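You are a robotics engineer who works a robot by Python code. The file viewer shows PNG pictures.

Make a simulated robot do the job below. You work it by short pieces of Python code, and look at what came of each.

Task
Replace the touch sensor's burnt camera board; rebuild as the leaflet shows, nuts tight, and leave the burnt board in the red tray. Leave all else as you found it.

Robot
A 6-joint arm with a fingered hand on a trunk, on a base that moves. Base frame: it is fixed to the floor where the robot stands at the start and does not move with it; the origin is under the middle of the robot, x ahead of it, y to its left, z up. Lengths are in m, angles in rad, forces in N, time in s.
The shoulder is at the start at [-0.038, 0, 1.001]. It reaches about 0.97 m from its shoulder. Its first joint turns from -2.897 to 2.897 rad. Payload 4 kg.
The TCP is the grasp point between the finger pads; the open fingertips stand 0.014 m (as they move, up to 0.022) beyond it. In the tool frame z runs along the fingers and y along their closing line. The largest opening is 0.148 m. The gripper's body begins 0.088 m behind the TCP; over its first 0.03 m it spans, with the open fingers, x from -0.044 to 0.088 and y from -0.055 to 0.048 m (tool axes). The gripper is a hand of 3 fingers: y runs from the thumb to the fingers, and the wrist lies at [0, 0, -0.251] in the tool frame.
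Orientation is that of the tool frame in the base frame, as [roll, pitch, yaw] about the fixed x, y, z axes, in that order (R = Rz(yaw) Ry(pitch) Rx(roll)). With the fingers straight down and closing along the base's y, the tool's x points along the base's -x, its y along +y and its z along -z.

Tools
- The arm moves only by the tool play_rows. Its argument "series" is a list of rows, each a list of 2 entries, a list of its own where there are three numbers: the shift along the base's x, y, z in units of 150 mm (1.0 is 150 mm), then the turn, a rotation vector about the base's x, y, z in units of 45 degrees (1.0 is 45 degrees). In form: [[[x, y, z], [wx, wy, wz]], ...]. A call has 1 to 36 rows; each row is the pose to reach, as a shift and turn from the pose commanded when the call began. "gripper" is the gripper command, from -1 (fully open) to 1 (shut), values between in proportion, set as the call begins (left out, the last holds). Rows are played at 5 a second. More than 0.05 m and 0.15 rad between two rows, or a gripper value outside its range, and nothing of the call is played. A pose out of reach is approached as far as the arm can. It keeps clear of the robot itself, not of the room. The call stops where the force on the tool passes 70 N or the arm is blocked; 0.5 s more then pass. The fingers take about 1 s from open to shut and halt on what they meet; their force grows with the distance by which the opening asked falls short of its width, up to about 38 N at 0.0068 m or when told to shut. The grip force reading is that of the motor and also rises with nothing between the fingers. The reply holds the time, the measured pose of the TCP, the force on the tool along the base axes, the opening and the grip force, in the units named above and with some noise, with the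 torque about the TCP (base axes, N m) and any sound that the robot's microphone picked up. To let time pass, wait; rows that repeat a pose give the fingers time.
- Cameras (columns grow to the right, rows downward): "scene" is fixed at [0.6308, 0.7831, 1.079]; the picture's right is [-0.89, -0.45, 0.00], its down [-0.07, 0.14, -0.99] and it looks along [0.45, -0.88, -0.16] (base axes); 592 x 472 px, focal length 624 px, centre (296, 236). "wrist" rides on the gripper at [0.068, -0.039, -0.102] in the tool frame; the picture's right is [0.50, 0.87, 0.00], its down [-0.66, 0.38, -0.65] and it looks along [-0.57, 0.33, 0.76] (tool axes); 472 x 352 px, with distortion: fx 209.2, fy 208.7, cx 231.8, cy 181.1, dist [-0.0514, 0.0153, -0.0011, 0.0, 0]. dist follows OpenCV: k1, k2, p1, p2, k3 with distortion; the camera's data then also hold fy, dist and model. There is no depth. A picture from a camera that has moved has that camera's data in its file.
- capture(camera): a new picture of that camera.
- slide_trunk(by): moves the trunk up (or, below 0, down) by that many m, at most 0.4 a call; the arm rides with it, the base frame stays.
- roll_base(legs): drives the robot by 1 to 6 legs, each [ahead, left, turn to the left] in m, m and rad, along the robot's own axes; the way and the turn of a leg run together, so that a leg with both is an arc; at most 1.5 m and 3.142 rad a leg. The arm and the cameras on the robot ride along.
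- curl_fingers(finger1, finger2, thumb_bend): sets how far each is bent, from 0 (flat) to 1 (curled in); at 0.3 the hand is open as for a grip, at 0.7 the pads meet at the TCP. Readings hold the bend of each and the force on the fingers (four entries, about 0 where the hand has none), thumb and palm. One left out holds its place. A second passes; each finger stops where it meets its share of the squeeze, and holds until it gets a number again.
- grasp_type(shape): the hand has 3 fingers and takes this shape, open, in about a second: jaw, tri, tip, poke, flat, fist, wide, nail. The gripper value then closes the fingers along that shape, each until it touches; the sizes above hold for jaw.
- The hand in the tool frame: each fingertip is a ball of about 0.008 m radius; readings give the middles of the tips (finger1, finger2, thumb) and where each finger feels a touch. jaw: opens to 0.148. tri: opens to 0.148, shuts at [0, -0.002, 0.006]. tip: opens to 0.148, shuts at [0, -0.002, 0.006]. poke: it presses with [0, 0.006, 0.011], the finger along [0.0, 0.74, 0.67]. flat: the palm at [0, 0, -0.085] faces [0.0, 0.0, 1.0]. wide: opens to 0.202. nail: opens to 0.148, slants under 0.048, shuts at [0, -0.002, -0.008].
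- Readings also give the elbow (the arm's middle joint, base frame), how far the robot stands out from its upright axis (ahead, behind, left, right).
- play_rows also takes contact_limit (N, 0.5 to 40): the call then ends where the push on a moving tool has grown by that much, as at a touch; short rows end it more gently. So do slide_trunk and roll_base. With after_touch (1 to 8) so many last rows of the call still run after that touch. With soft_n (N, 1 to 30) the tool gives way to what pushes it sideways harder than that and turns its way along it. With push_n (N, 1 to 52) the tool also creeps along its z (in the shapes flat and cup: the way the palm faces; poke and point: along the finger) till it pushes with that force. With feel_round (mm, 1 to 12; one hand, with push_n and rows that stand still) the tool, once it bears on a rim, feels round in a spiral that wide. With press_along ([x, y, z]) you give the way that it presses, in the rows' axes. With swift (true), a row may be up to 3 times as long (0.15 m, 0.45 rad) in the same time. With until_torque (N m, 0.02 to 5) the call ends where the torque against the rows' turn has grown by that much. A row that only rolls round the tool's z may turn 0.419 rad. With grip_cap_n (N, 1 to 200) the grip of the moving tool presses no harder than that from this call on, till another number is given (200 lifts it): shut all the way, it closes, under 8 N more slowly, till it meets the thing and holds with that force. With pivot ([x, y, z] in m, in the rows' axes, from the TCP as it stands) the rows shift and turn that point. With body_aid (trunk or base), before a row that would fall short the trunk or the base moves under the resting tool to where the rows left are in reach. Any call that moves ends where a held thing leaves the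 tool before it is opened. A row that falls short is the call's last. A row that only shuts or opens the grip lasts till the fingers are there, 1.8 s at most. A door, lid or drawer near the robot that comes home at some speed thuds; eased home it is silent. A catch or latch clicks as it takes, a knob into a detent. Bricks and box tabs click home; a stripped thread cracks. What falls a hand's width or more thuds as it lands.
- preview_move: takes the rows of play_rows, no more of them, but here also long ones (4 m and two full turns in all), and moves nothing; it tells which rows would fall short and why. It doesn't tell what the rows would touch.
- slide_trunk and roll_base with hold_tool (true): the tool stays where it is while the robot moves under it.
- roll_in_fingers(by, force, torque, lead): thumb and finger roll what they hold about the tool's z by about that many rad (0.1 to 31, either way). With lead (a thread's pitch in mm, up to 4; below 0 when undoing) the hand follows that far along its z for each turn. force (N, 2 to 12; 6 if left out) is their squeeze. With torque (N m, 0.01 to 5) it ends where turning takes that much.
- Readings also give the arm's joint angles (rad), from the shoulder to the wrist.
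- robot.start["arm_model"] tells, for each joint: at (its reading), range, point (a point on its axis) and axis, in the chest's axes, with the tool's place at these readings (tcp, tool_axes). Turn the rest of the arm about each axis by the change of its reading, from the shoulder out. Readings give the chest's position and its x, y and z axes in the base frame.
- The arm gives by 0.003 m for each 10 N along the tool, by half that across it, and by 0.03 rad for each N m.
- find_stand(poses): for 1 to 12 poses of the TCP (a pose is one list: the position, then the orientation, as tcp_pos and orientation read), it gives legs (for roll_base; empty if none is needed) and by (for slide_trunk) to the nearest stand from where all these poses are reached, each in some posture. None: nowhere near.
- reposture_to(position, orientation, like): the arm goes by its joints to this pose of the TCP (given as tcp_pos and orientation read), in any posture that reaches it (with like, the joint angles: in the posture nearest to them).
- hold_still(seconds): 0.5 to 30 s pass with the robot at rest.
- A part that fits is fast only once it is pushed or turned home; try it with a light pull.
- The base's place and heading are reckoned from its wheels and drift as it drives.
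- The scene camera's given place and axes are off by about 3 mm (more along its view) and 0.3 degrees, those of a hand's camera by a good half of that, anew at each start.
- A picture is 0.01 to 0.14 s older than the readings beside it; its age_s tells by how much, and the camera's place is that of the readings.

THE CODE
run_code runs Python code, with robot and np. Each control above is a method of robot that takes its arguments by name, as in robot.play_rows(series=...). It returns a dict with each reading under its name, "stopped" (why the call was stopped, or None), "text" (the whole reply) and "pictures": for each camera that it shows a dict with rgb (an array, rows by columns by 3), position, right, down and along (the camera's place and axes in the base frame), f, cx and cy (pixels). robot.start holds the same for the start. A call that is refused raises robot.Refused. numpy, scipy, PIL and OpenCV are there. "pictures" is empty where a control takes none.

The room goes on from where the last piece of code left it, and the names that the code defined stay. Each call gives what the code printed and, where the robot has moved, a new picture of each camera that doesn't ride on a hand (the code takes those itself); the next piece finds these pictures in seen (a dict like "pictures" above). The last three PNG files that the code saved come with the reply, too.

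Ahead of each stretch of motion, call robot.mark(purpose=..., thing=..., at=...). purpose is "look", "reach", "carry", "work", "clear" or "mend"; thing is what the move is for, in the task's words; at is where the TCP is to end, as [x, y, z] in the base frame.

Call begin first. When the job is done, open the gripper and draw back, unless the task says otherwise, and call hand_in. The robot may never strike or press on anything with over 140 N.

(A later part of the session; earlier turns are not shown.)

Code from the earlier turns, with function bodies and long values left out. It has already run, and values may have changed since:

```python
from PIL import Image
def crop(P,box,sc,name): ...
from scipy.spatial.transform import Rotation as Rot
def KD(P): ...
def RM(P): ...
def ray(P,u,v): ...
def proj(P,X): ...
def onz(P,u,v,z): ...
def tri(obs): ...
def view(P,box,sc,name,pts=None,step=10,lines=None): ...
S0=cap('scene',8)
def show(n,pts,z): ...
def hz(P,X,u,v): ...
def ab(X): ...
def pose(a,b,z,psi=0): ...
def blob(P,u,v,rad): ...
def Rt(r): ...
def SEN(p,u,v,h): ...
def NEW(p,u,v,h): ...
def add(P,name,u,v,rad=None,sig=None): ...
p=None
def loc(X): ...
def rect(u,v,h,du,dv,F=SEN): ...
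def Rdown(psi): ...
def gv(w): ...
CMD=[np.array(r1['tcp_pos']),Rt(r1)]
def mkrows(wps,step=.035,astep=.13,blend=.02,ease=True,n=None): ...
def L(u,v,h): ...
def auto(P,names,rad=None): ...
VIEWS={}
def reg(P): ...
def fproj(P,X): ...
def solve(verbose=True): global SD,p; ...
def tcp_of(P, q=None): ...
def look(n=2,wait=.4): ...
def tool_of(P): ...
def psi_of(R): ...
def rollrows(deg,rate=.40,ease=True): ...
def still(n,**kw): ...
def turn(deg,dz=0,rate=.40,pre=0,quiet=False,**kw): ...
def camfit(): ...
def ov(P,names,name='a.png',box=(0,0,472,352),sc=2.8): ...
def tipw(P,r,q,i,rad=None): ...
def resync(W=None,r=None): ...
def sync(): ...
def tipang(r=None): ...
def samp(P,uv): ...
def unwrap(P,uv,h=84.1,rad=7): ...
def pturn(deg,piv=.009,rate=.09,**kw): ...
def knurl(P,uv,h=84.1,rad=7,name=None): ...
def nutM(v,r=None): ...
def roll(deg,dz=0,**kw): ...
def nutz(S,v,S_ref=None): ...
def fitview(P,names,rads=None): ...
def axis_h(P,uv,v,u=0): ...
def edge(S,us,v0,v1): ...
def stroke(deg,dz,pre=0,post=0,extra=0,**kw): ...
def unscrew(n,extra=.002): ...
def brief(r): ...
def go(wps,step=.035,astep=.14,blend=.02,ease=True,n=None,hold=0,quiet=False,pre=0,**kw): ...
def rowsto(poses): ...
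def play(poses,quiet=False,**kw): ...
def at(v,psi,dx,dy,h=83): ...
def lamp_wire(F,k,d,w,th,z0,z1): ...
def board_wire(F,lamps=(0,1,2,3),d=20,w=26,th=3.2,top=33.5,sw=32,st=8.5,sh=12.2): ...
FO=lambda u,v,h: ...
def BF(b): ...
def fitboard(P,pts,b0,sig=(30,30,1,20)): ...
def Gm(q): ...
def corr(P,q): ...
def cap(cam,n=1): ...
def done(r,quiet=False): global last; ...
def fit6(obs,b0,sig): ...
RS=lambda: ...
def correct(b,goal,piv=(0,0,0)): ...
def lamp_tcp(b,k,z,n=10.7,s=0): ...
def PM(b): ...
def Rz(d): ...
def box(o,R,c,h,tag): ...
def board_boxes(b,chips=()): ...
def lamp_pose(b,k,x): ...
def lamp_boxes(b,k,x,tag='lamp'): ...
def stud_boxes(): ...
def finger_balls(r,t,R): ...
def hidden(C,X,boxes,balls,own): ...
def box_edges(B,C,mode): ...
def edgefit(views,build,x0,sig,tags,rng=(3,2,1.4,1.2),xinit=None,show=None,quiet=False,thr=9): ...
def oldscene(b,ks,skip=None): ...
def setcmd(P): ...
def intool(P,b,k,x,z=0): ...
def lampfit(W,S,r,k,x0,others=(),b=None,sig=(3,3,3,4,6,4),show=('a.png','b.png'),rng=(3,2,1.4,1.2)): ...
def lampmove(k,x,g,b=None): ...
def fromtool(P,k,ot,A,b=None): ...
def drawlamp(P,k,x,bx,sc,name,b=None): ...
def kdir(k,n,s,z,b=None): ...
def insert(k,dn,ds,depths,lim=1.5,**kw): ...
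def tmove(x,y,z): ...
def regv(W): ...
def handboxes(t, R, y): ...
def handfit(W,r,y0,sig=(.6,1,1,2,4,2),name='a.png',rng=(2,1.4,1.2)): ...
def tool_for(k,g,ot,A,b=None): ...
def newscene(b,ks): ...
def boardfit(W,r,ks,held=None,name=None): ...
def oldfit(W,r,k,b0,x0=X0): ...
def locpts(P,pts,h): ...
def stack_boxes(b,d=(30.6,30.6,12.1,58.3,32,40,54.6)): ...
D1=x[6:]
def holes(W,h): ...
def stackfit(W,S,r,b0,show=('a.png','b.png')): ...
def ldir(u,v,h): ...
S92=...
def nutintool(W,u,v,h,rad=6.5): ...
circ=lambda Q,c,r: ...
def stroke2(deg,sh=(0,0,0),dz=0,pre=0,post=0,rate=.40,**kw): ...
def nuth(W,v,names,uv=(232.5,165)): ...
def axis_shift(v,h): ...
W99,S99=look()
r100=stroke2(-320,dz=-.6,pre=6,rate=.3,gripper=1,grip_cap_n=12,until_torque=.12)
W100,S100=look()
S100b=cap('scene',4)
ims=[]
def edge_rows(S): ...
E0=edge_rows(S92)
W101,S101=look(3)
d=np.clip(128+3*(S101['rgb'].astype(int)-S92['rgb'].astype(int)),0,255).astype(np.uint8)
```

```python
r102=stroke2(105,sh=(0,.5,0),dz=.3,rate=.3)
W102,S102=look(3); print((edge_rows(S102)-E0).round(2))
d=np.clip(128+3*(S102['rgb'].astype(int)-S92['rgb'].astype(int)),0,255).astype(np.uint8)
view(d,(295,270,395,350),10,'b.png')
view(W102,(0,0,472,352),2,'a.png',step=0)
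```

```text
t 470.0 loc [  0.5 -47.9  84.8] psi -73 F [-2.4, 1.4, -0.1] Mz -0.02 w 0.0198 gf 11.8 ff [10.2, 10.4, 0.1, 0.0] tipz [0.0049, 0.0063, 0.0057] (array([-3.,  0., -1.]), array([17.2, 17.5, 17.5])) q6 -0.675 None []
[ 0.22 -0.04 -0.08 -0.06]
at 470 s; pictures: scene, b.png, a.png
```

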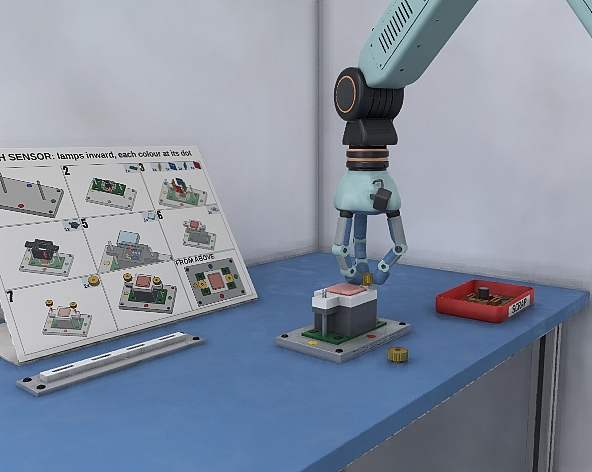

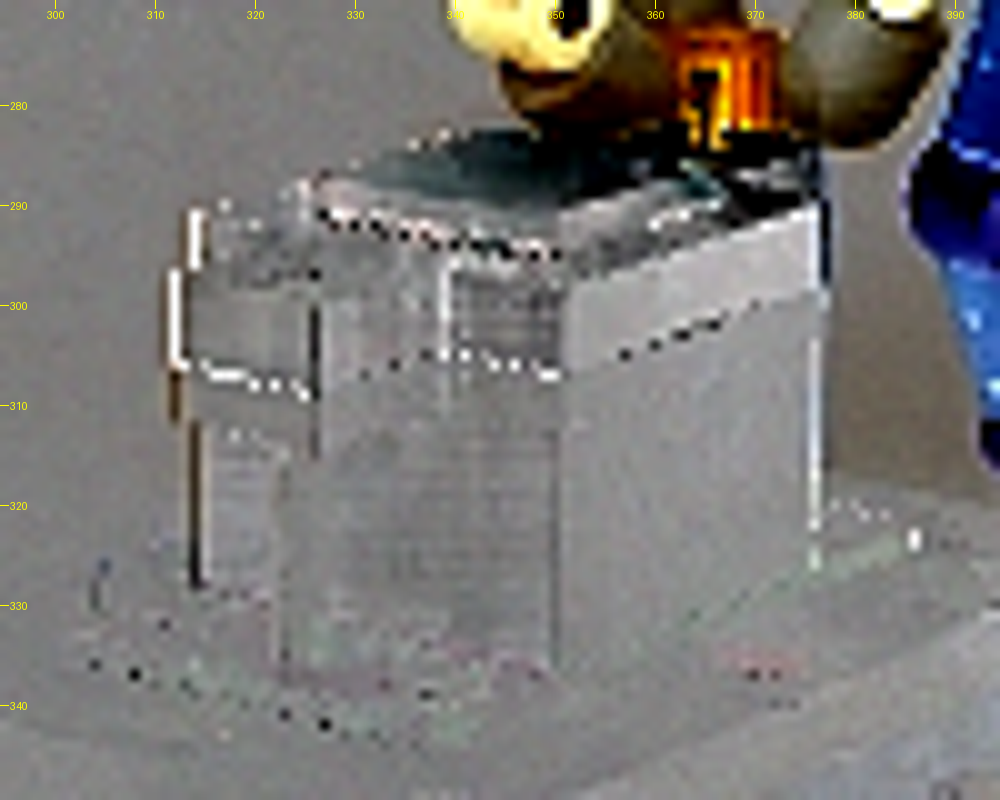

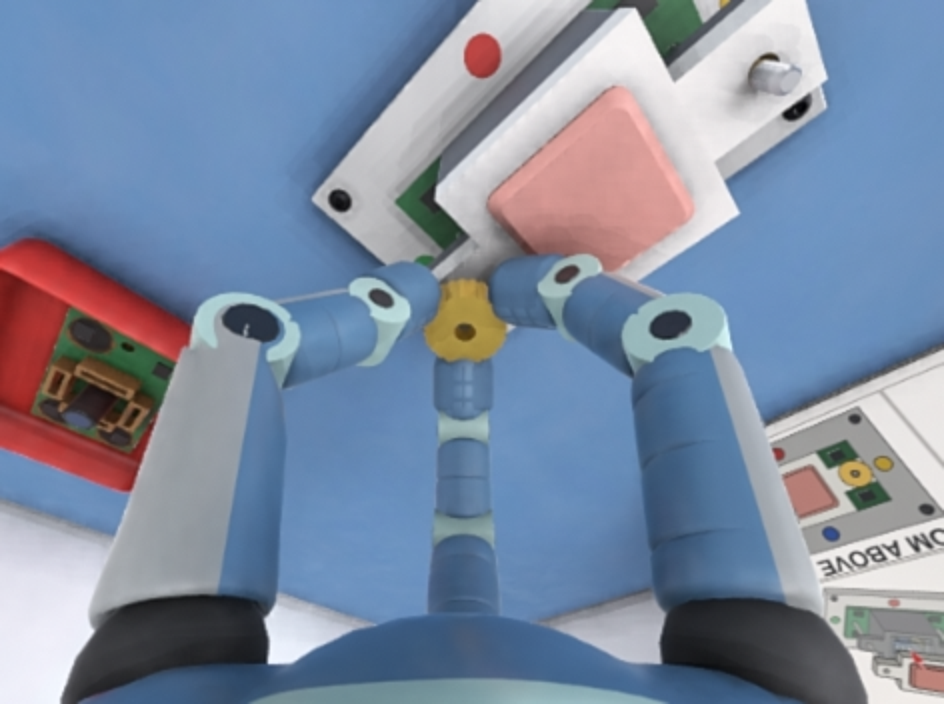

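```python
t,R=fitview(W102,['red','sNR']); setcmd(W102); CMD[1]=Rdown(-73); l0=loc(CMD[0])
robot.mark(purpose='reach',thing='left nut',at=[float(a) for a in L(-104.5,30,15)])
wps=[(L(l0[0],l0[1],104),Rdown(-73)),(L(-50,-15,106),Rdown(-22)),(L(-102,29,72),Rdown(35)),(L(-104.5,30,40),Rdown(45))]
rows=mkrows(wps,.035,.145,.015,True,None); print(len(rows))
pv=robot.preview_move(series=rows); print(pv['text'][:300])
if 'every row is in reach' in pv['text']:
    r103=go(wps,astep=.145,blend=.015,pre=2,gripper=gv(.04)); print(r103['joint angles'])
    W103,S103=look(); regv(W103); print((edge_rows(S103)-E0).round(2))
    view(S103,(290,260,450,380),6,'a.png')
    view(W103,(0,0,472,352),2,'b.png',step=0)
    X,d=nutintool(W103,232.5,145,14.1)
```

```text
view [ -0.6 -47.9  85.6] psi -72.7 d [ 0.65 -0.57 -0.11 -0.01 -0.01  0.  ] res [-0.   0.1  0.1 -0. ]
19
every row is in reach
fingertips at the last pose, as now bent (base frame): [[0.852, 0.053, 0.835], [0.878, 0.07, 0.834], [0.878, 0.039, 0.835]]
t 475.4 loc [-102.3   29.9   38.5] psi 45.1 tilt [0.08 0.09] F [0.4, -0.2, 0.3]  M [0.0, -0.01, 0.0] w 0.0406 gf 0.1 ff [0.0, 0.0, 0.1] stop None
    bend: [0.59, 0.59, 0.59]
    fingertips: [[0.0242, 0.0136, 0.0057], [-0.024, 0.0143, 0.0062], [-0.0001, -0.0276, 0.0071]]
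[0.407, 0.122, 0.0, 2.206, 0.134, 0.639, -2.627]
[ 0.25 -0.05  1.65  2.35]
hole px 233.54 145.83 loc [-103.4   30.9   14.1] tool [-0.5  2.  25.2] tcp [-102.3   29.1   39.3]
at 475 s; pictures: scene, a.png, b.png
```

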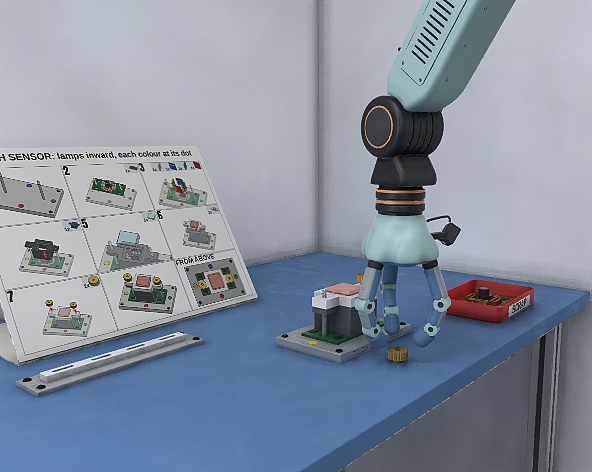

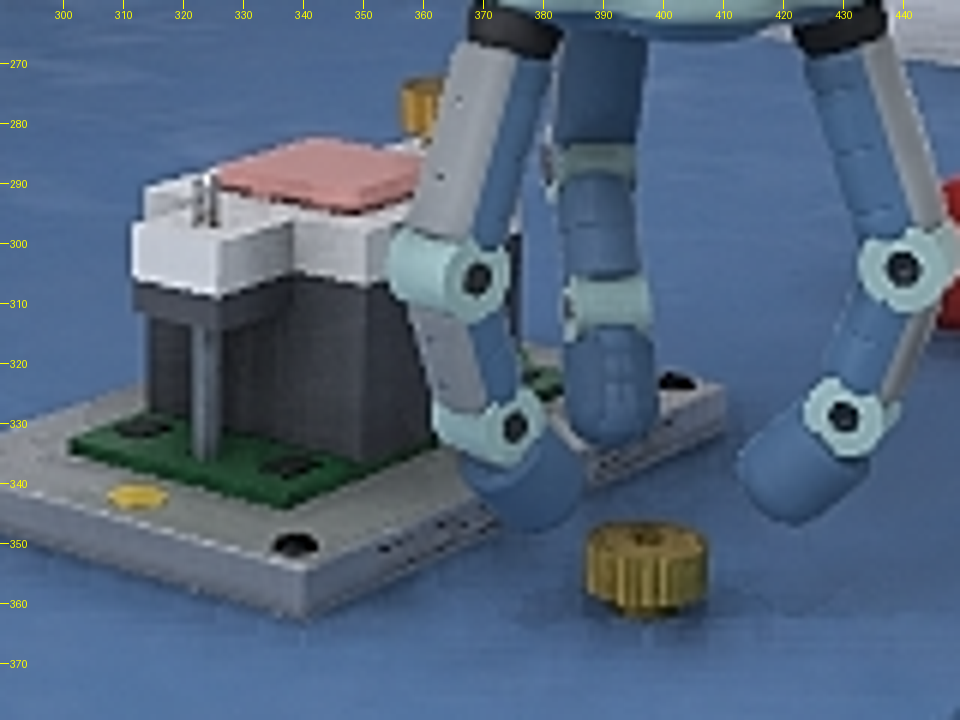

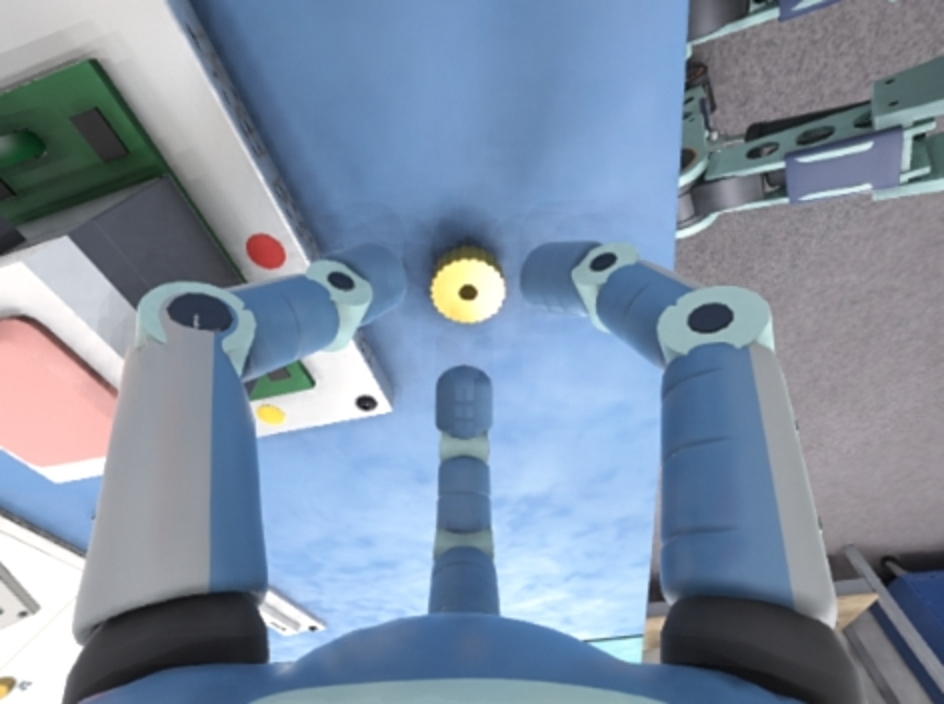

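```python
fitview(W103,['red','yel','sNL']); X,d=nutintool(W103,233.5,145.8,14.1); setcmd(W103); lx=loc(X)
r104=go([(L(lx[0],lx[1],15.7),Rdown(45))],step=.012,contact_limit=3)
W104,_=look(1,.1); regv(W104); X,d=nutintool(W104,232,164,14.1,8)
if not r104['stopped'] and np.hypot(d[0],d[1])<3:
    r105=still(5,gripper=1,grip_cap_n=7)
    if r105['gripper_width']>.015:
        robot.mark(purpose='carry',thing='left nut',at=[float(a) for a in L(0,48,90)])
        l0=loc(CMD[0])
        wps=[(L(l0[0],l0[1],70),Rdown(47)),(L(-75,35,112),Rdown(52)),(L(-.8,47.7,112),Rdown(57)),(L(-.8,47.7,100),Rdown(57))]
        pv=robot.preview_move(series=mkrows(wps,.03,.145,.015,True,None)); print(pv['text'][:300])
        if 'every row is in reach' in pv['text']:
            r106=go(wps,step=.03,blend=.015); print(r106['joint angles'])
            W106,S106=look(); regv(W106)
            view(S106,(290,240,380,320),11,'a.png')
            view(W106,(0,0,472,352),2,'b.png',step=0)
```

```text
view [-103.    30.4   38.7] psi 44.9 d [-0.44  1.35 -0.61  0.02  0.01 -0.02] res [ 0.6  0.1 -0.4 -0.2 -0.1  0.1]
hole px 233.54 145.83 loc [-104.2   31.8   14.1] tool [-0.2  1.8 24.6] tcp [-103.    30.4   38.7]
t 476.7 loc [-103.3   31.2   15.4] psi 45.1 tilt [0.18 0.15] F [0.8, 0.1, 0.1]  M [0.02, -0.01, 0.04] w 0.0406 gf 0.1 ff [0.0, 0.0, 0.0] stop None
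    bend: [0.59, 0.59, 0.59]
    fingertips: [[0.0242, 0.0136, 0.0057], [-0.024, 0.0143, 0.0062], [-0.0001, -0.0276, 0.0071]]
hole px 230.61 164.32 loc [-104.9   31.7   14.1] tool [-0.5 -0.3  1.9] tcp [-105.5   31.5   16. ]
t 478.6 loc [-103.5   31.2   15.4] psi 44.9 tilt [0.18 0.15] F [0.0, 0.4, 0.7] [-0.03, 0.01, 0.22] M [0.02, 0.0, 0.0] w 0.0196 gf 6.7 ff [6.5, 6.3, 6.8] stop None
    bend: [0.65, 0.65, 0.64]
    fingertips: [[0.0139, 0.0086, 0.0056], [-0.0151, 0.0093, 0.0062], [0.0008, -0.0193, 0.0059]]
    touch: [[0.0105, 0.0048, 0.0064], [-0.0111, 0.0039, 0.0065], [0.0, -0.0134, 0.0054]]
every row is in reach
fingertips at the last pose, as now bent (base frame): [[0.957, 0.042, 0.895], [0.978, 0.063, 0.895], [0.986, 0.032, 0.895]]
t 480.8 loc [-0.4 48.3 98.8] psi 56.9 tilt [0.14 0.18] F [0.8, 0.0, -0.5]  M [0.01, 0.04, 0.02] w 0.02 gf 7.2 ff [7.3, 6.3, 7.8] stop None
    bend: [0.66, 0.65, 0.64]
    fingertips: [[0.0139, 0.0086, 0.0056], [-0.015, 0.0085, 0.0056], [0.0008, -0.0193, 0.0059]]
    touch: [[0.0096, 0.0053, 0.006], [-0.0108, 0.0044, 0.0058], [-0.0001, -0.0142, 0.0062]]
[0.34, 0.223, 0.0, 1.81, 0.086, 0.922, -2.712]
at 481 s; pictures: scene, a.png, b.png
```

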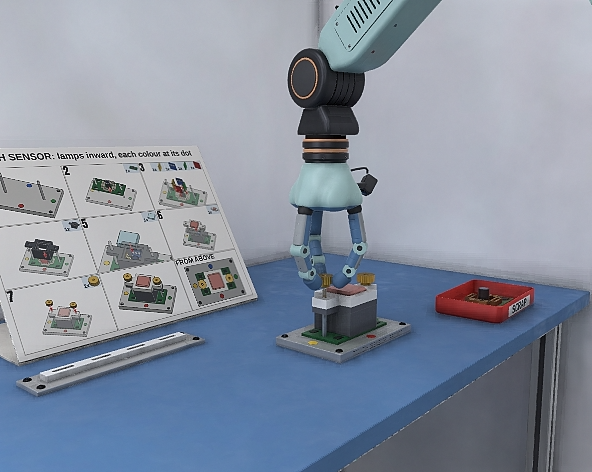

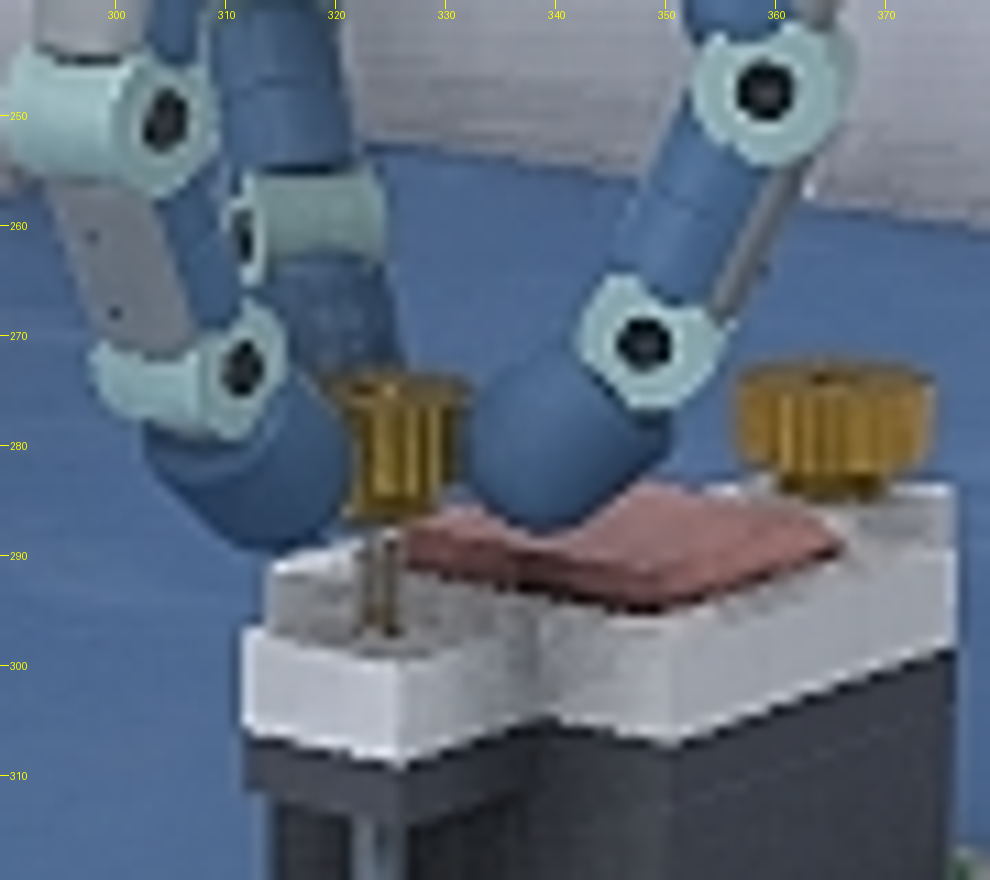

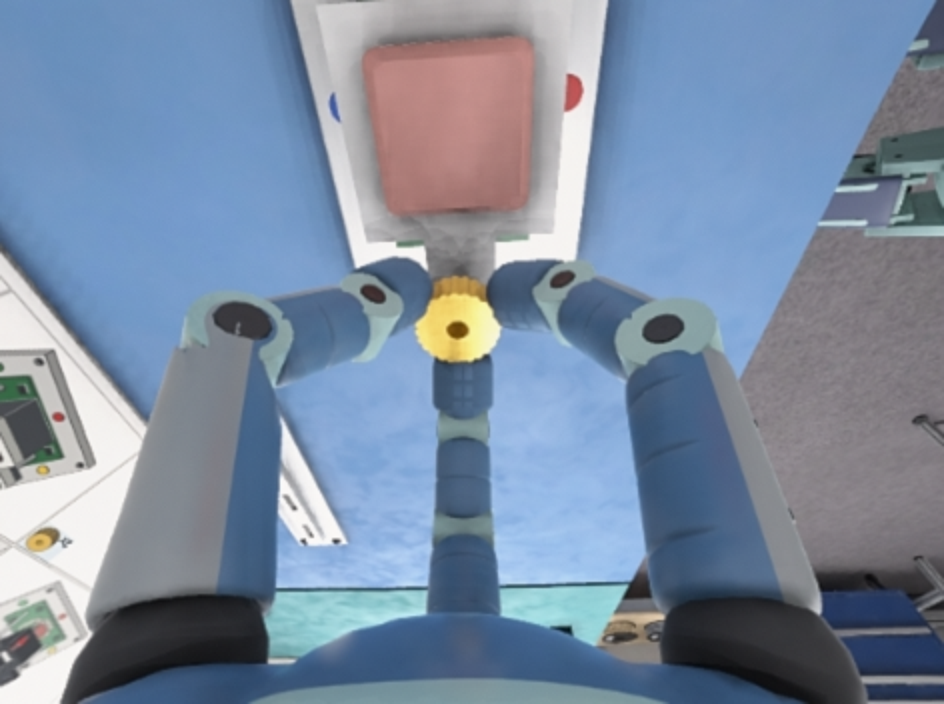

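```python
def capboxes(b): 
    B=stack_boxes(list(b),D1); B.append(box(L(0,0,0),RS(),(0,0,6),(55,85,6),'plate')); return B
SBf=edgefit([(W102,r102),(S102,r102)],lambda x:capboxes(x),[0,0,16.2,0,0,0],[2,2,1,1,.1,.1],{'cap':'all','hou':'all'},show=['c.png',None])
def edgeview(W,r,name=None,tags={'cap':'top','plate':'top'}):
    """shift of a wrist view from the edges of cap and plate"""
    regv(W); k=VIEWS[id(W)]
    for it in range(2):
        def build(x):
            B=capboxes(SBf)
            for b_ in B: b_['c']=b_['c']-np.array(x)/1000
            return B
        x=edgefit([(W,r)],build,[0,0,0],[1.5,1.5,1.],tags,show=[name] if name else None,quiet=it==0,rng=(3.5,2,1.4))
        t0=tool_of(W)[0]
        ks=[f'v{k}{c}' for c in 'xyz']; J=[]
        for c in ks: p[c]+=1; J.append((tool_of(W)[0]-t0)*1000); p[c]-=1
        for c,dv in zip(ks,np.linalg.solve(np.array(J).T,x)): p[c]+=dv
    t,R=tool_of(W); print('view',loc(t).round(1),'psi %.1f'%psi_of(R),[round(p[c],2) for c in ks]); return t,R
t,R=edgeview(W106,r106,'a.png')
X,d=nutintool(W106,228.5,164.5,loc(t)[2]-1.2,8)
Qs=corr(S106,p)
view(S106,(310,265,340,300),28,'b.png',lines=[circ(Qs,L(0,48,70),3.5),circ(Qs,L(0,48,80.5),2.7),circ(Qs,X,12.3),circ(Qs,X-[0,0,.01],12.3),circ(Qs,X-[0,0,.014],7)])
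```

```text
fit [-0.85  0.08 16.05 -0.12  0.1   0.28] ± [0.06 0.12 0.12 0.1  0.16 0.1 ] n 676 med px 0.32
fit [-0. -0. -0.] ± [0.04 0.12 0.14] n 273 med px 0.20
view [-1.1 47.3 99.2] psi 57.0 [np.float64(-0.19), np.float64(-1.85), np.float64(0.01)]
hole px 228.27 164.61 loc [ 0.9 47.2 98. ] tool [-1.  -1.7  1.2] tcp [-1.1 47.3 99.2]
at 481 s; pictures: c.png, a.png, b.png
```

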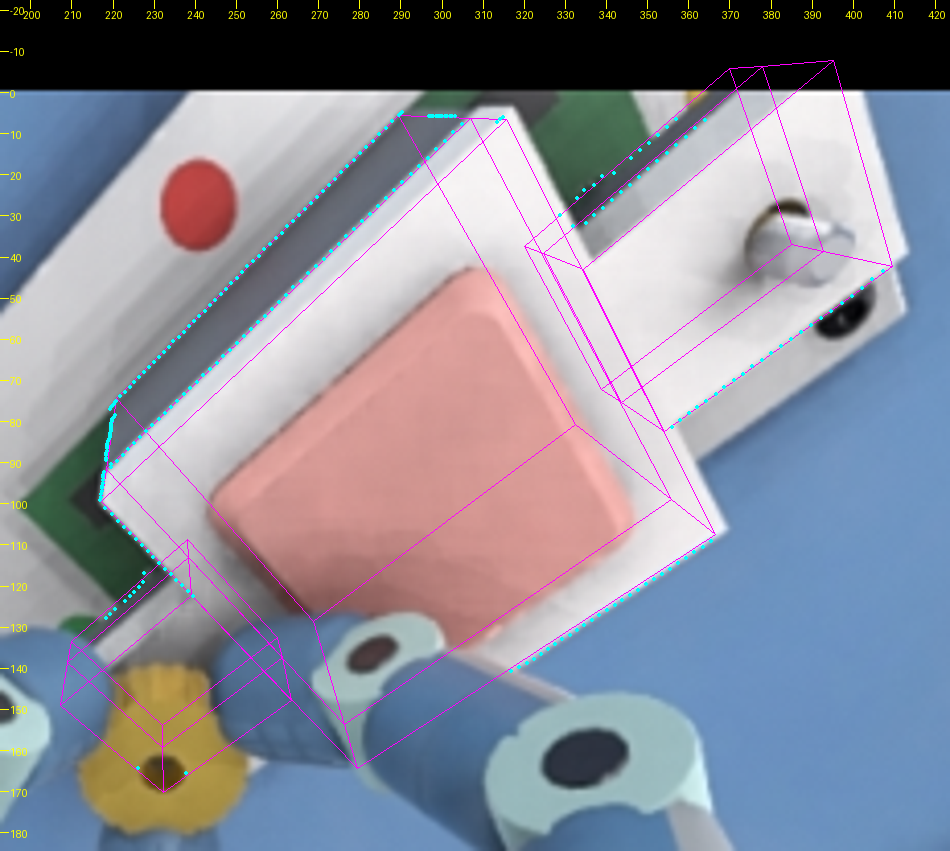

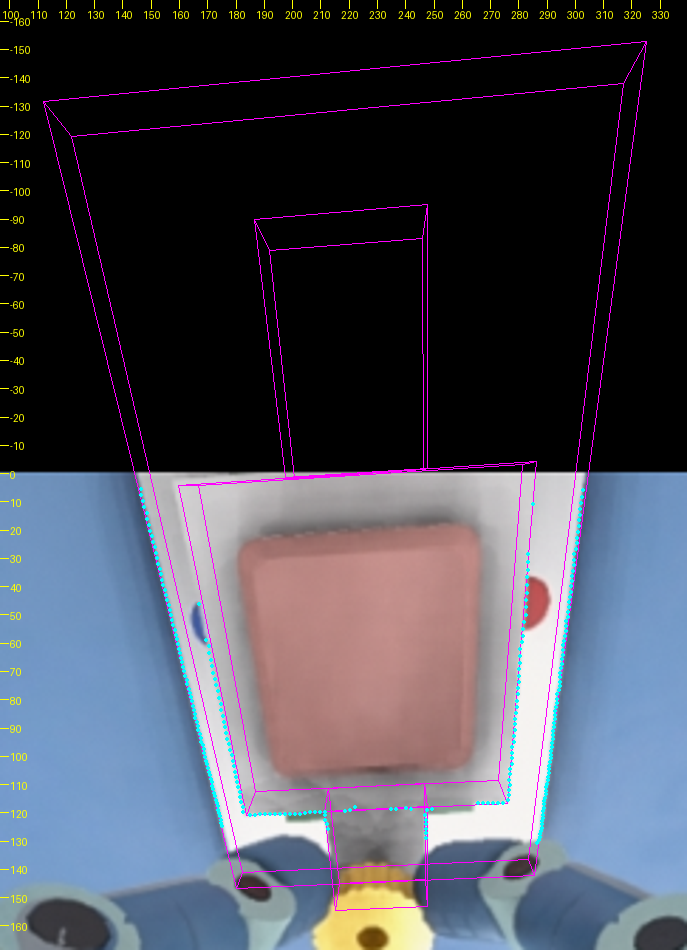

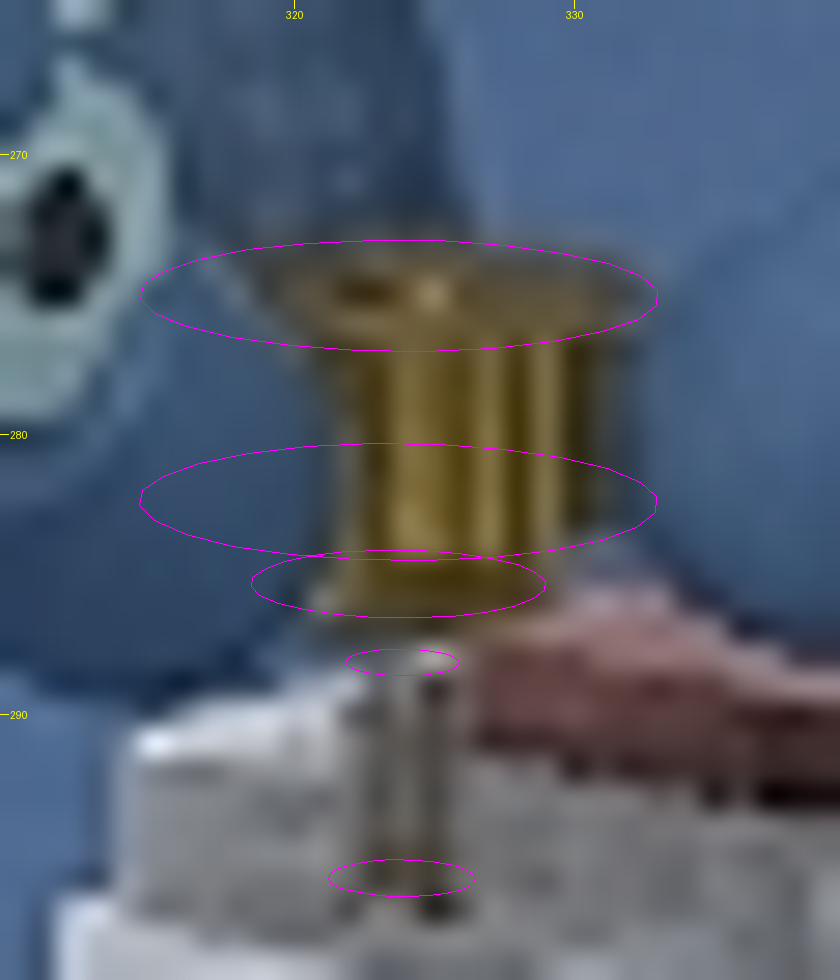

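```python
setcmd(W106); P0=CMD[0].copy()
r107=play([(P0+ldir(-.7,.4,-d),CMD[1]) for d in [.8,1.8,2.8,3.8,4.8,6,7.3,8.4,9.3,10,10.6]],contact_limit=2.5)
W107,S107=look()
t,R=edgeview(W107,r107)
X,d=nutintool(W107,229,164.5,loc(t)[2]-1.2,8)
view(W107,(200,105,270,190),12,'b.png')
view(S107,(300,262,350,312),18,'a.png')
```

```text
t 483.6 loc [-1.6 48.3 90.8] psi 56.9 tilt [0.14 0.18] F [-0.6, 1.2, 0.3]  M [0.02, 0.03, 0.02] w 0.0201 gf 6.8 ff [7.3, 6.0, 7.6] stop stopped in row 11: the force on the tool changed by as much as was asked; the commanded pose now lies on the row's line, as far along as the tool got
    bend: [0.65, 0.65, 0.64]
    fingertips: [[0.0139, 0.0086, 0.0056], [-0.015, 0.0085, 0.0056], [0.0008, -0.0193, 0.0059]]
    touch: [[0.0097, 0.0041, 0.0047], [-0.011, 0.0045, 0.006], [0.0022, -0.0134, 0.0059]]
fit [-0.   -0.03  0.02] ± [0.05 0.17 0.14] n 265 med px 0.21
view [-1.5 46.9 91.9] psi 56.9 [np.float64(-1.18), np.float64(-1.6), np.float64(1.38)]
hole px 228.31 164.27 loc [ 0.4 46.6 90.7] tool [-0.7 -1.8  1.2] tcp [-1.5 46.9 91.9]
at 484 s; pictures: scene, b.png, a.png
```

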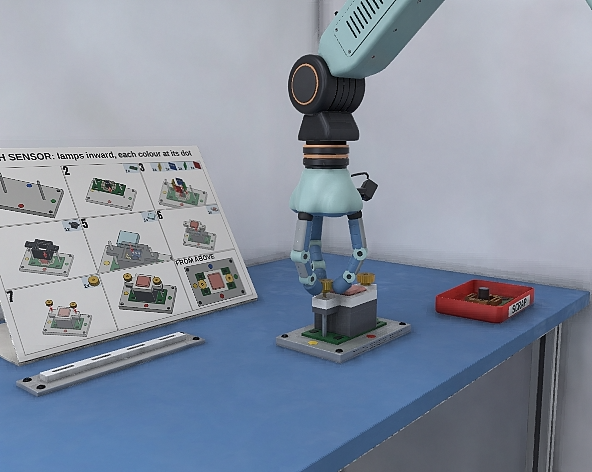

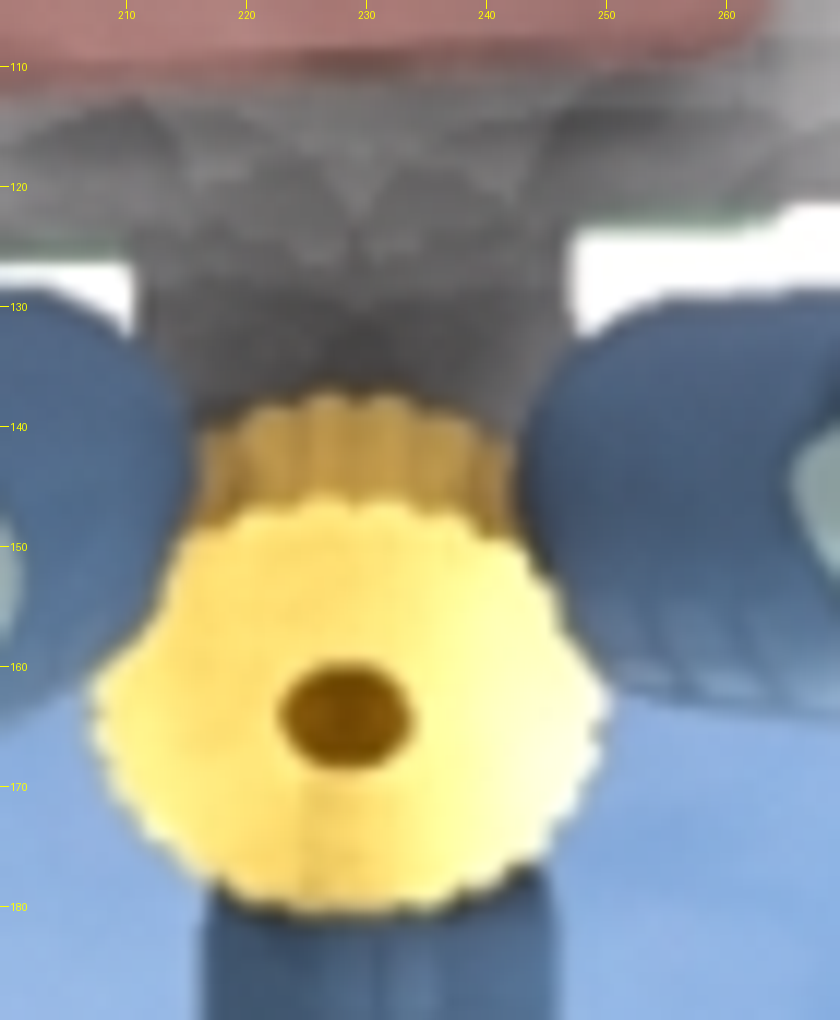

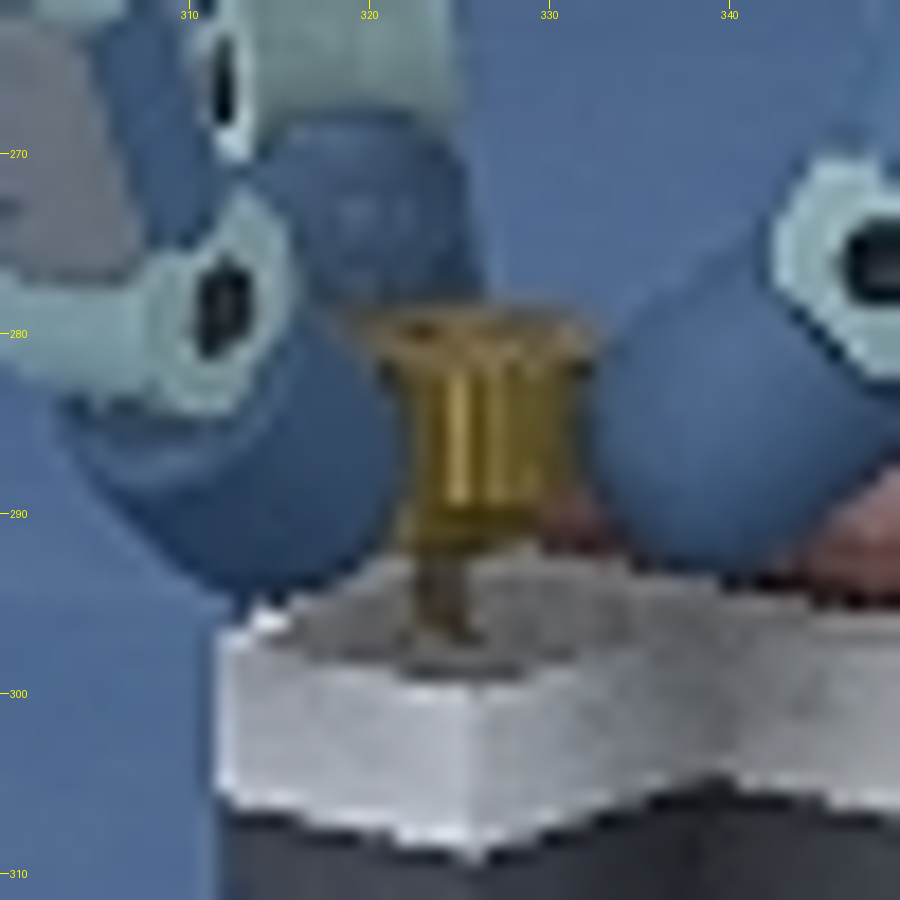

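```python
setcmd(W107); CMD[1]=Rdown(57)
off=CMD[1]@np.array([-.7,-1.6,0])/1000
A_=rollrows(-319,.40); d0=ldir(-.3,1.1,0)
rows=[[list((d0+[0,0,-z/1000])/.15),[0,0,0]] for z in (.6,1.5)]
for a in A_:
    Rr=Rot.from_rotvec([0,0,a]).as_matrix(); rows.append([list((d0+[0,0,-.0018]+off-Rr@off)/.15),[0,0,a/(np.pi/4)]])
robot.mark(purpose='work',thing='left nut',at=[float(a) for a in L(0,48,85)])
r108=done(robot.play_rows(series=rows,push_n=2,until_torque=.15)); sync(); print(r108['joint angles'],r108['stopped'])
W108,S108=look()
view(W108,(0,0,472,352),2,'b.png',step=0)
view(S108,(300,262,350,312),18,'a.png')
print((edge_rows(S108)-E0).round(2))
```

```text
t 487.8 loc [-1.7 47.8 87.4] psi -262.1 tilt [0.07 0.34] F [-1.4, 1.6, 0.4]  M [0.0, 0.03, 0.03] w 0.0196 gf 6.7 ff [6.8, 6.0, 7.9] stop None
    bend: [0.65, 0.65, 0.64]
    fingertips: [[0.0139, 0.0086, 0.0056], [-0.015, 0.0085, 0.0057], [0.0008, -0.0193, 0.0059]]
    touch: [[0.0099, 0.0037, 0.0064], [-0.0103, 0.0039, 0.0055], [0.001, -0.0144, 0.0062]]
[0.34, 0.239, 0.0, 1.822, 0.089, 0.899, 2.852] None
[ 0.25 -0.04 -0.1  -0.07]
at 488 s; pictures: scene, b.png, a.png
```

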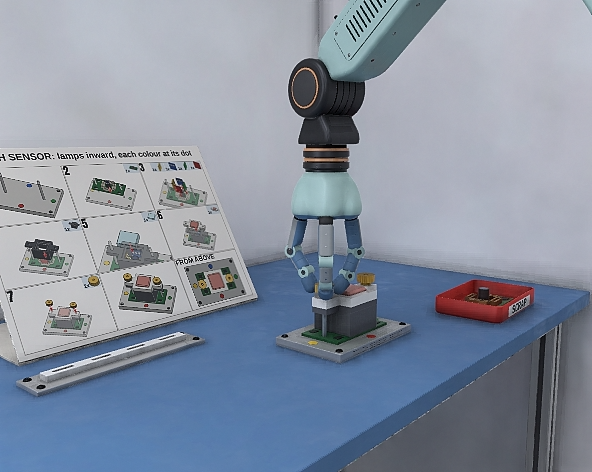

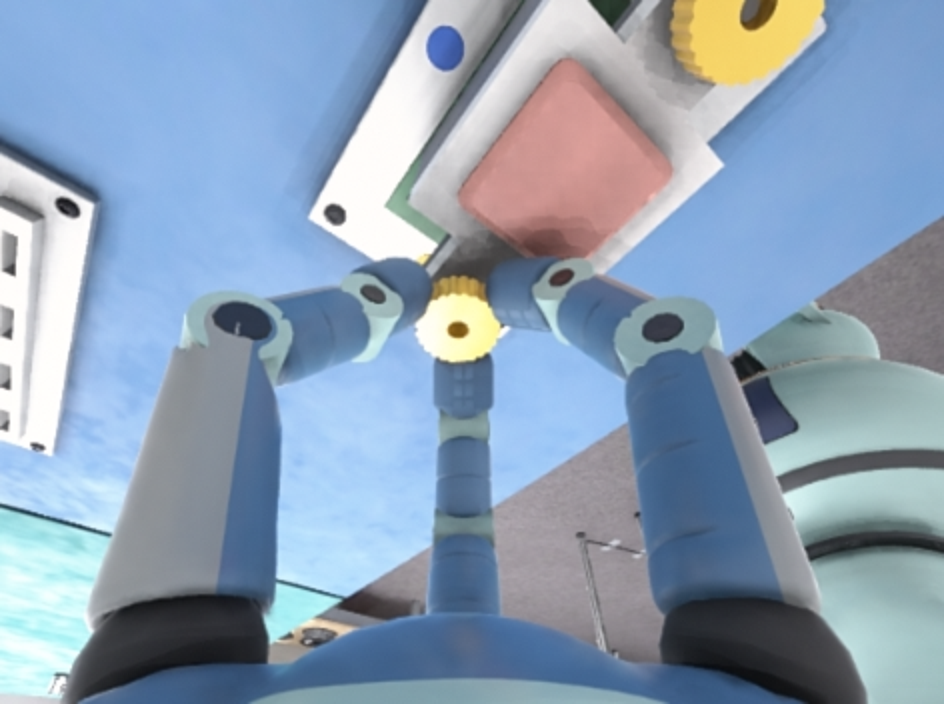

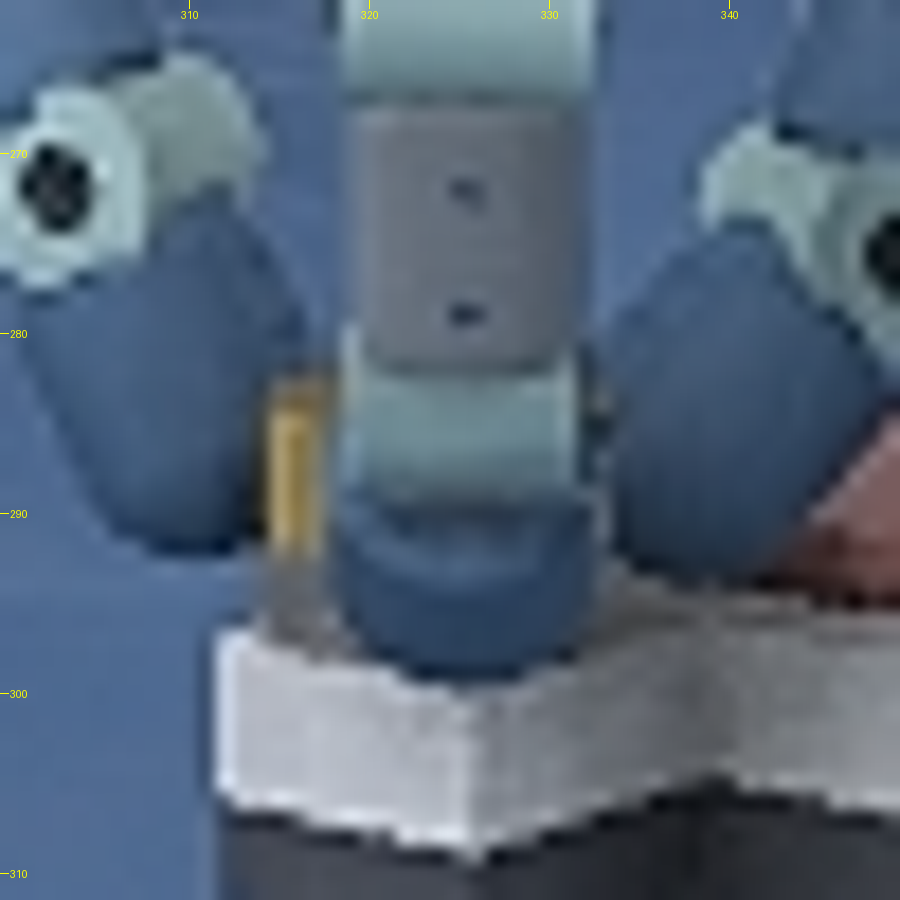

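```python
h=nuth(W108,48,['blue','sFL'],(229,165)); setcmd(W108); CMD[1]=Rdown(-262)
hs=[87.9,87.0,86.1]
for i in range(3):
    r=stroke2(319,sh=axis_shift(48,hs[i]),pre=2,gripper=gv(.032))
    r=stroke2(-319,dz=-.9,pre=4,gripper=1,grip_cap_n=7,until_torque=.08)
    if r['stopped']: break
    W109,S109=look(1,.1); h=nuth(W109,48,['blue','sFL'],(231.5,165)); setcmd(W109); CMD[1]=Rdown(-262); print((edge_rows(S109)-E0).round(2))
W109,S109=look()
view(W109,(0,0,472,352),2,'b.png',step=0)
view(S109,(300,262,350,312),18,'a.png')
```

```text
view [-1.7 47.9 87.2] psi -262.1 d [ 0.09  0.18 -0.01  0.   -0.    0.02] res [-0.2 -0.1  0.2  0.1]
nut top h 87.19 res [0.66 0.01] px (np.float64(228.58), np.float64(164.53)) tcp-nut -0.0
t 492.7 loc [ 1.5 46.9 87.6] psi 57 F [-0.3, 0.2, 0.4] Mz -0.04 w 0.0315 gf 0.1 ff [0.0, 0.1, 0.0, 0.1] tipz [0.0057, 0.0059, 0.0058] (array([ 0.,  0., -1.]), array([24.1, 23.9, 23.8])) q6 -2.717 None []
t 497.9 loc [ 1.  47.8 84.9] psi -262 F [-3.1, -0.1, -0.5] Mz 0.01 w 0.0196 gf 7.2 ff [6.5, 6.5, 0.0, 0.0] tipz [0.0062, 0.0063, 0.0063] (array([1., 1., 2.]), array([17.7, 18.3, 16.5])) q6 2.859 None []
view [ 0.7 48.3 84.8] psi -262.3 d [ 0.09 -0.6   0.11 -0.01 -0.    0.03] res [-0.3 -0.3  0.5  0.4]
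nut top h 86.22 res [ 1.04 -0.02] px (np.float64(231.67), np.float64(167.42)) tcp-nut -1.4
[ 0.25 -0.04 -0.1  -0.07]
t 502.0 loc [ 0.2 47.2 89.8] psi 57 F [-0.2, -0.2, 0.2] Mz -0.02 w 0.0322 gf 0.0 ff [0.1, 0.0, 0.0, 0.0] tipz [0.0057, 0.0046, 0.0063] (array([ 1., -1., -0.]), array([23.6, 23.7, 24.4])) q6 -2.714 None []
t 507.0 loc [-0.9 46.8 87.2] psi -262 F [2.0, -3.1, 0.0] Mz -0.02 w 0.0192 gf 4.6 ff [5.4, 4.1, 0.0, 0.1] tipz [0.0056, 0.0057, 0.0067] (array([1., 2., 0.]), array([17.4, 18.3, 18.9])) q6 2.859 None []
view [-0.5 47.8 87.9] psi -262.1 d [-0.35 -0.66 -0.25 -0.02  0.01  0.02] res [-0.2 -0.2  0.4  0.1]
nut top h 85.36 res [0.88 0.01] px (np.float64(229.85), np.float64(163.17)) tcp-nut 2.5
[ 0.25 -0.03 -0.1  -0.07]
t 512.0 loc [ 0.3 48.9 86.7] psi 57 F [-0.1, -0.2, 0.1] Mz -0.03 w 0.0313 gf 0.0 ff [0.0, 0.0, 0.1, 0.0] tipz [0.0064, 0.0061, 0.0057] (array([ 1., -0., -2.]), array([23.2, 25.1, 23.4])) q6 -2.714 None []
t 517.3 loc [ 0.9 47.3 85.4] psi -262 F [-1.8, -0.7, -0.2] Mz 0.03 w 0.02 gf 6.5 ff [6.6, 6.6, 0.0, 0.0] tipz [0.0056, 0.0048, 0.0063] (array([ 1., -0., -1.]), array([17.5, 18.3, 16.9])) q6 2.855 None []
view [ 0.2 47.6 84.8] psi -262.1 d [ 1.17 -1.31 -0.28 -0.02 -0.02  0.02] res [-0.3 -0.2  0.3  0.1]
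nut top h 84.64 res [ 0.71 -0.  ] px (np.float64(230.69), np.float64(166.31)) tcp-nut 0.1
[ 0.07 -0.02 -0.18 -0.07]
at 517 s; pictures: scene, b.png, a.png
```

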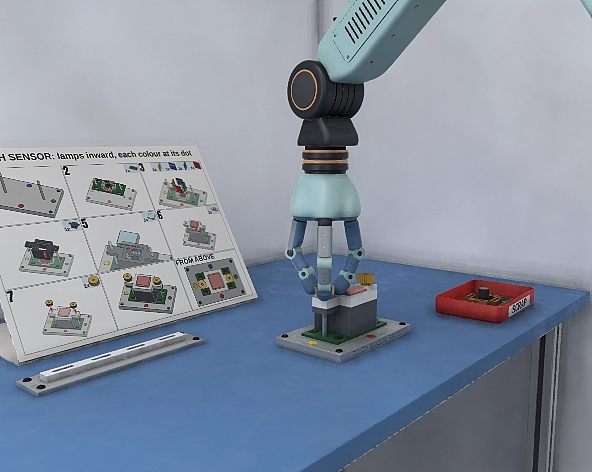

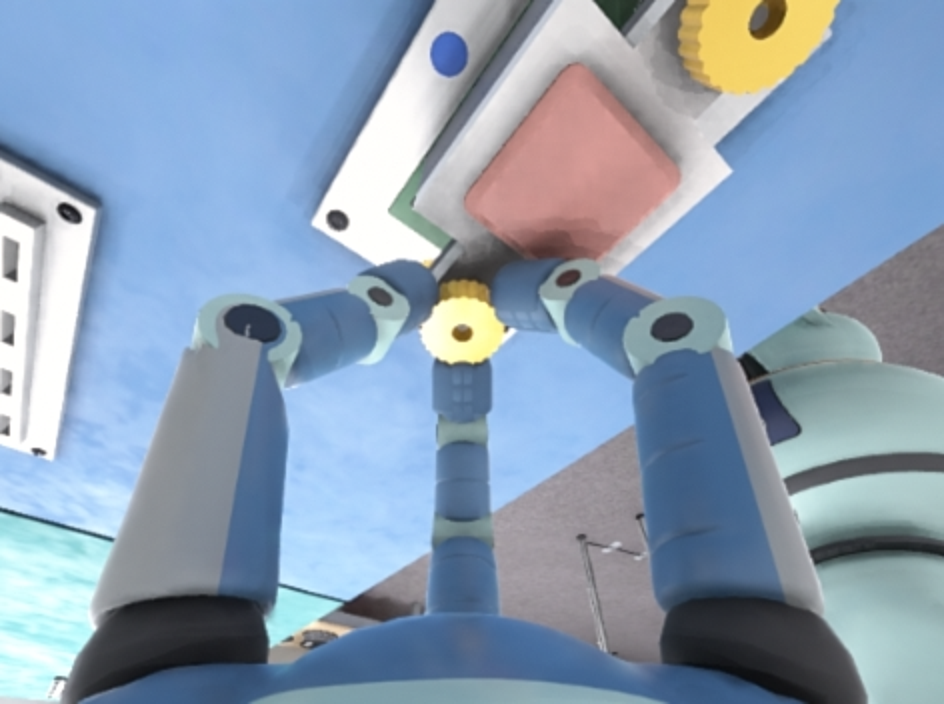

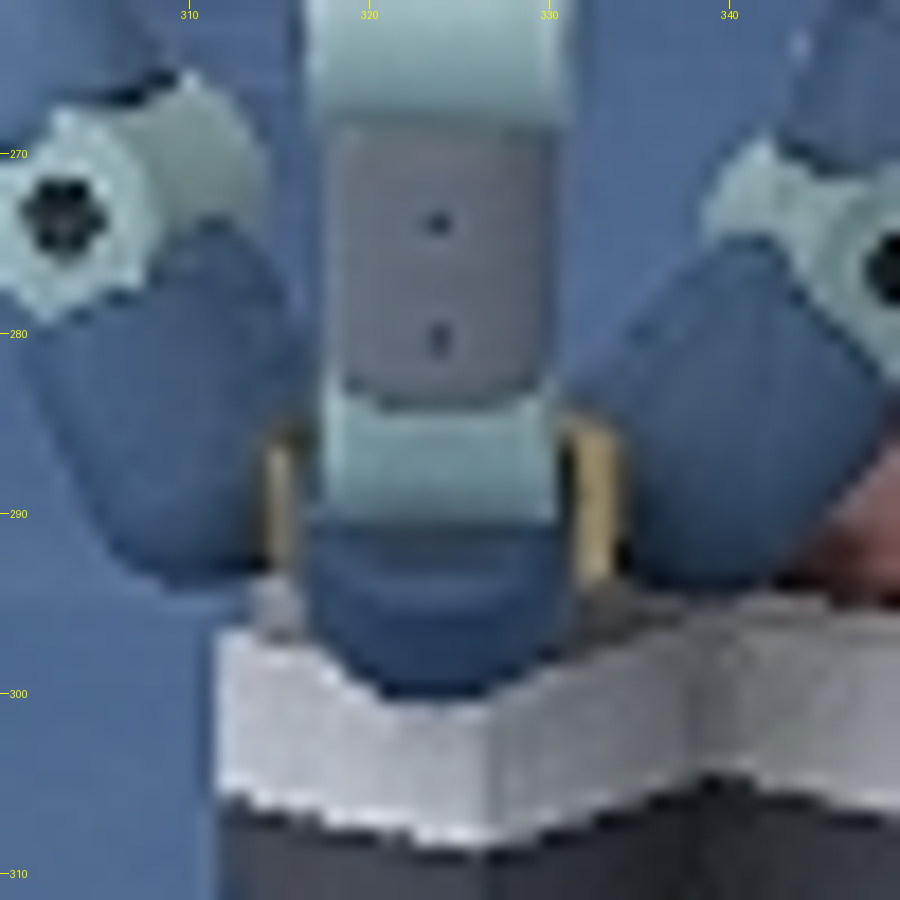

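```python
r=stroke2(319,sh=(0,.3,.1),pre=2,gripper=gv(.032))
r110=stroke2(-300,dz=-.6,pre=7,rate=.25,gripper=1,grip_cap_n=14,until_torque=.12)
print(nutM(48))
W110,S110=look(3); print((edge_rows(S110)-E0).round(2))
view(W110,(0,0,472,352),2,'b.png',step=0)
view(S110,(295,255,395,345),9,'a.png')
```

```text
t 522.1 loc [ 1.  48.6 86. ] psi 57 F [0.3, 0.6, -0.5] Mz 0.02 w 0.0316 gf 0.1 ff [0.1, 0.1, 0.0, 0.0] tipz [0.006, 0.0059, 0.0064] (array([-1., -1.,  1.]), array([23.9, 24.9, 23.8])) q6 -2.719 None []
t 529.4 loc [-1.5 48.5 84.6] psi -232 F [-0.3, -1.4, 0.2] Mz 0.13 w 0.0191 gf 13.5 ff [12.1, 13.4, 0.0, 0.0] tipz [0.0058, 0.0047, 0.0056] (array([-4., -4.,  0.]), array([17.8, 18.4, 17.6])) q6 2.347 stopped in row 31: the torque grew by the amount asked; the commanded pose is now the measured one []
(0.132, array([ 1.2,  0.8, -0.2]), array([ 1.3, -0.9,  4.6]))
[ 0.07  0.27  0.02 -0.05]
at 529 s; pictures: scene, b.png, a.png
```

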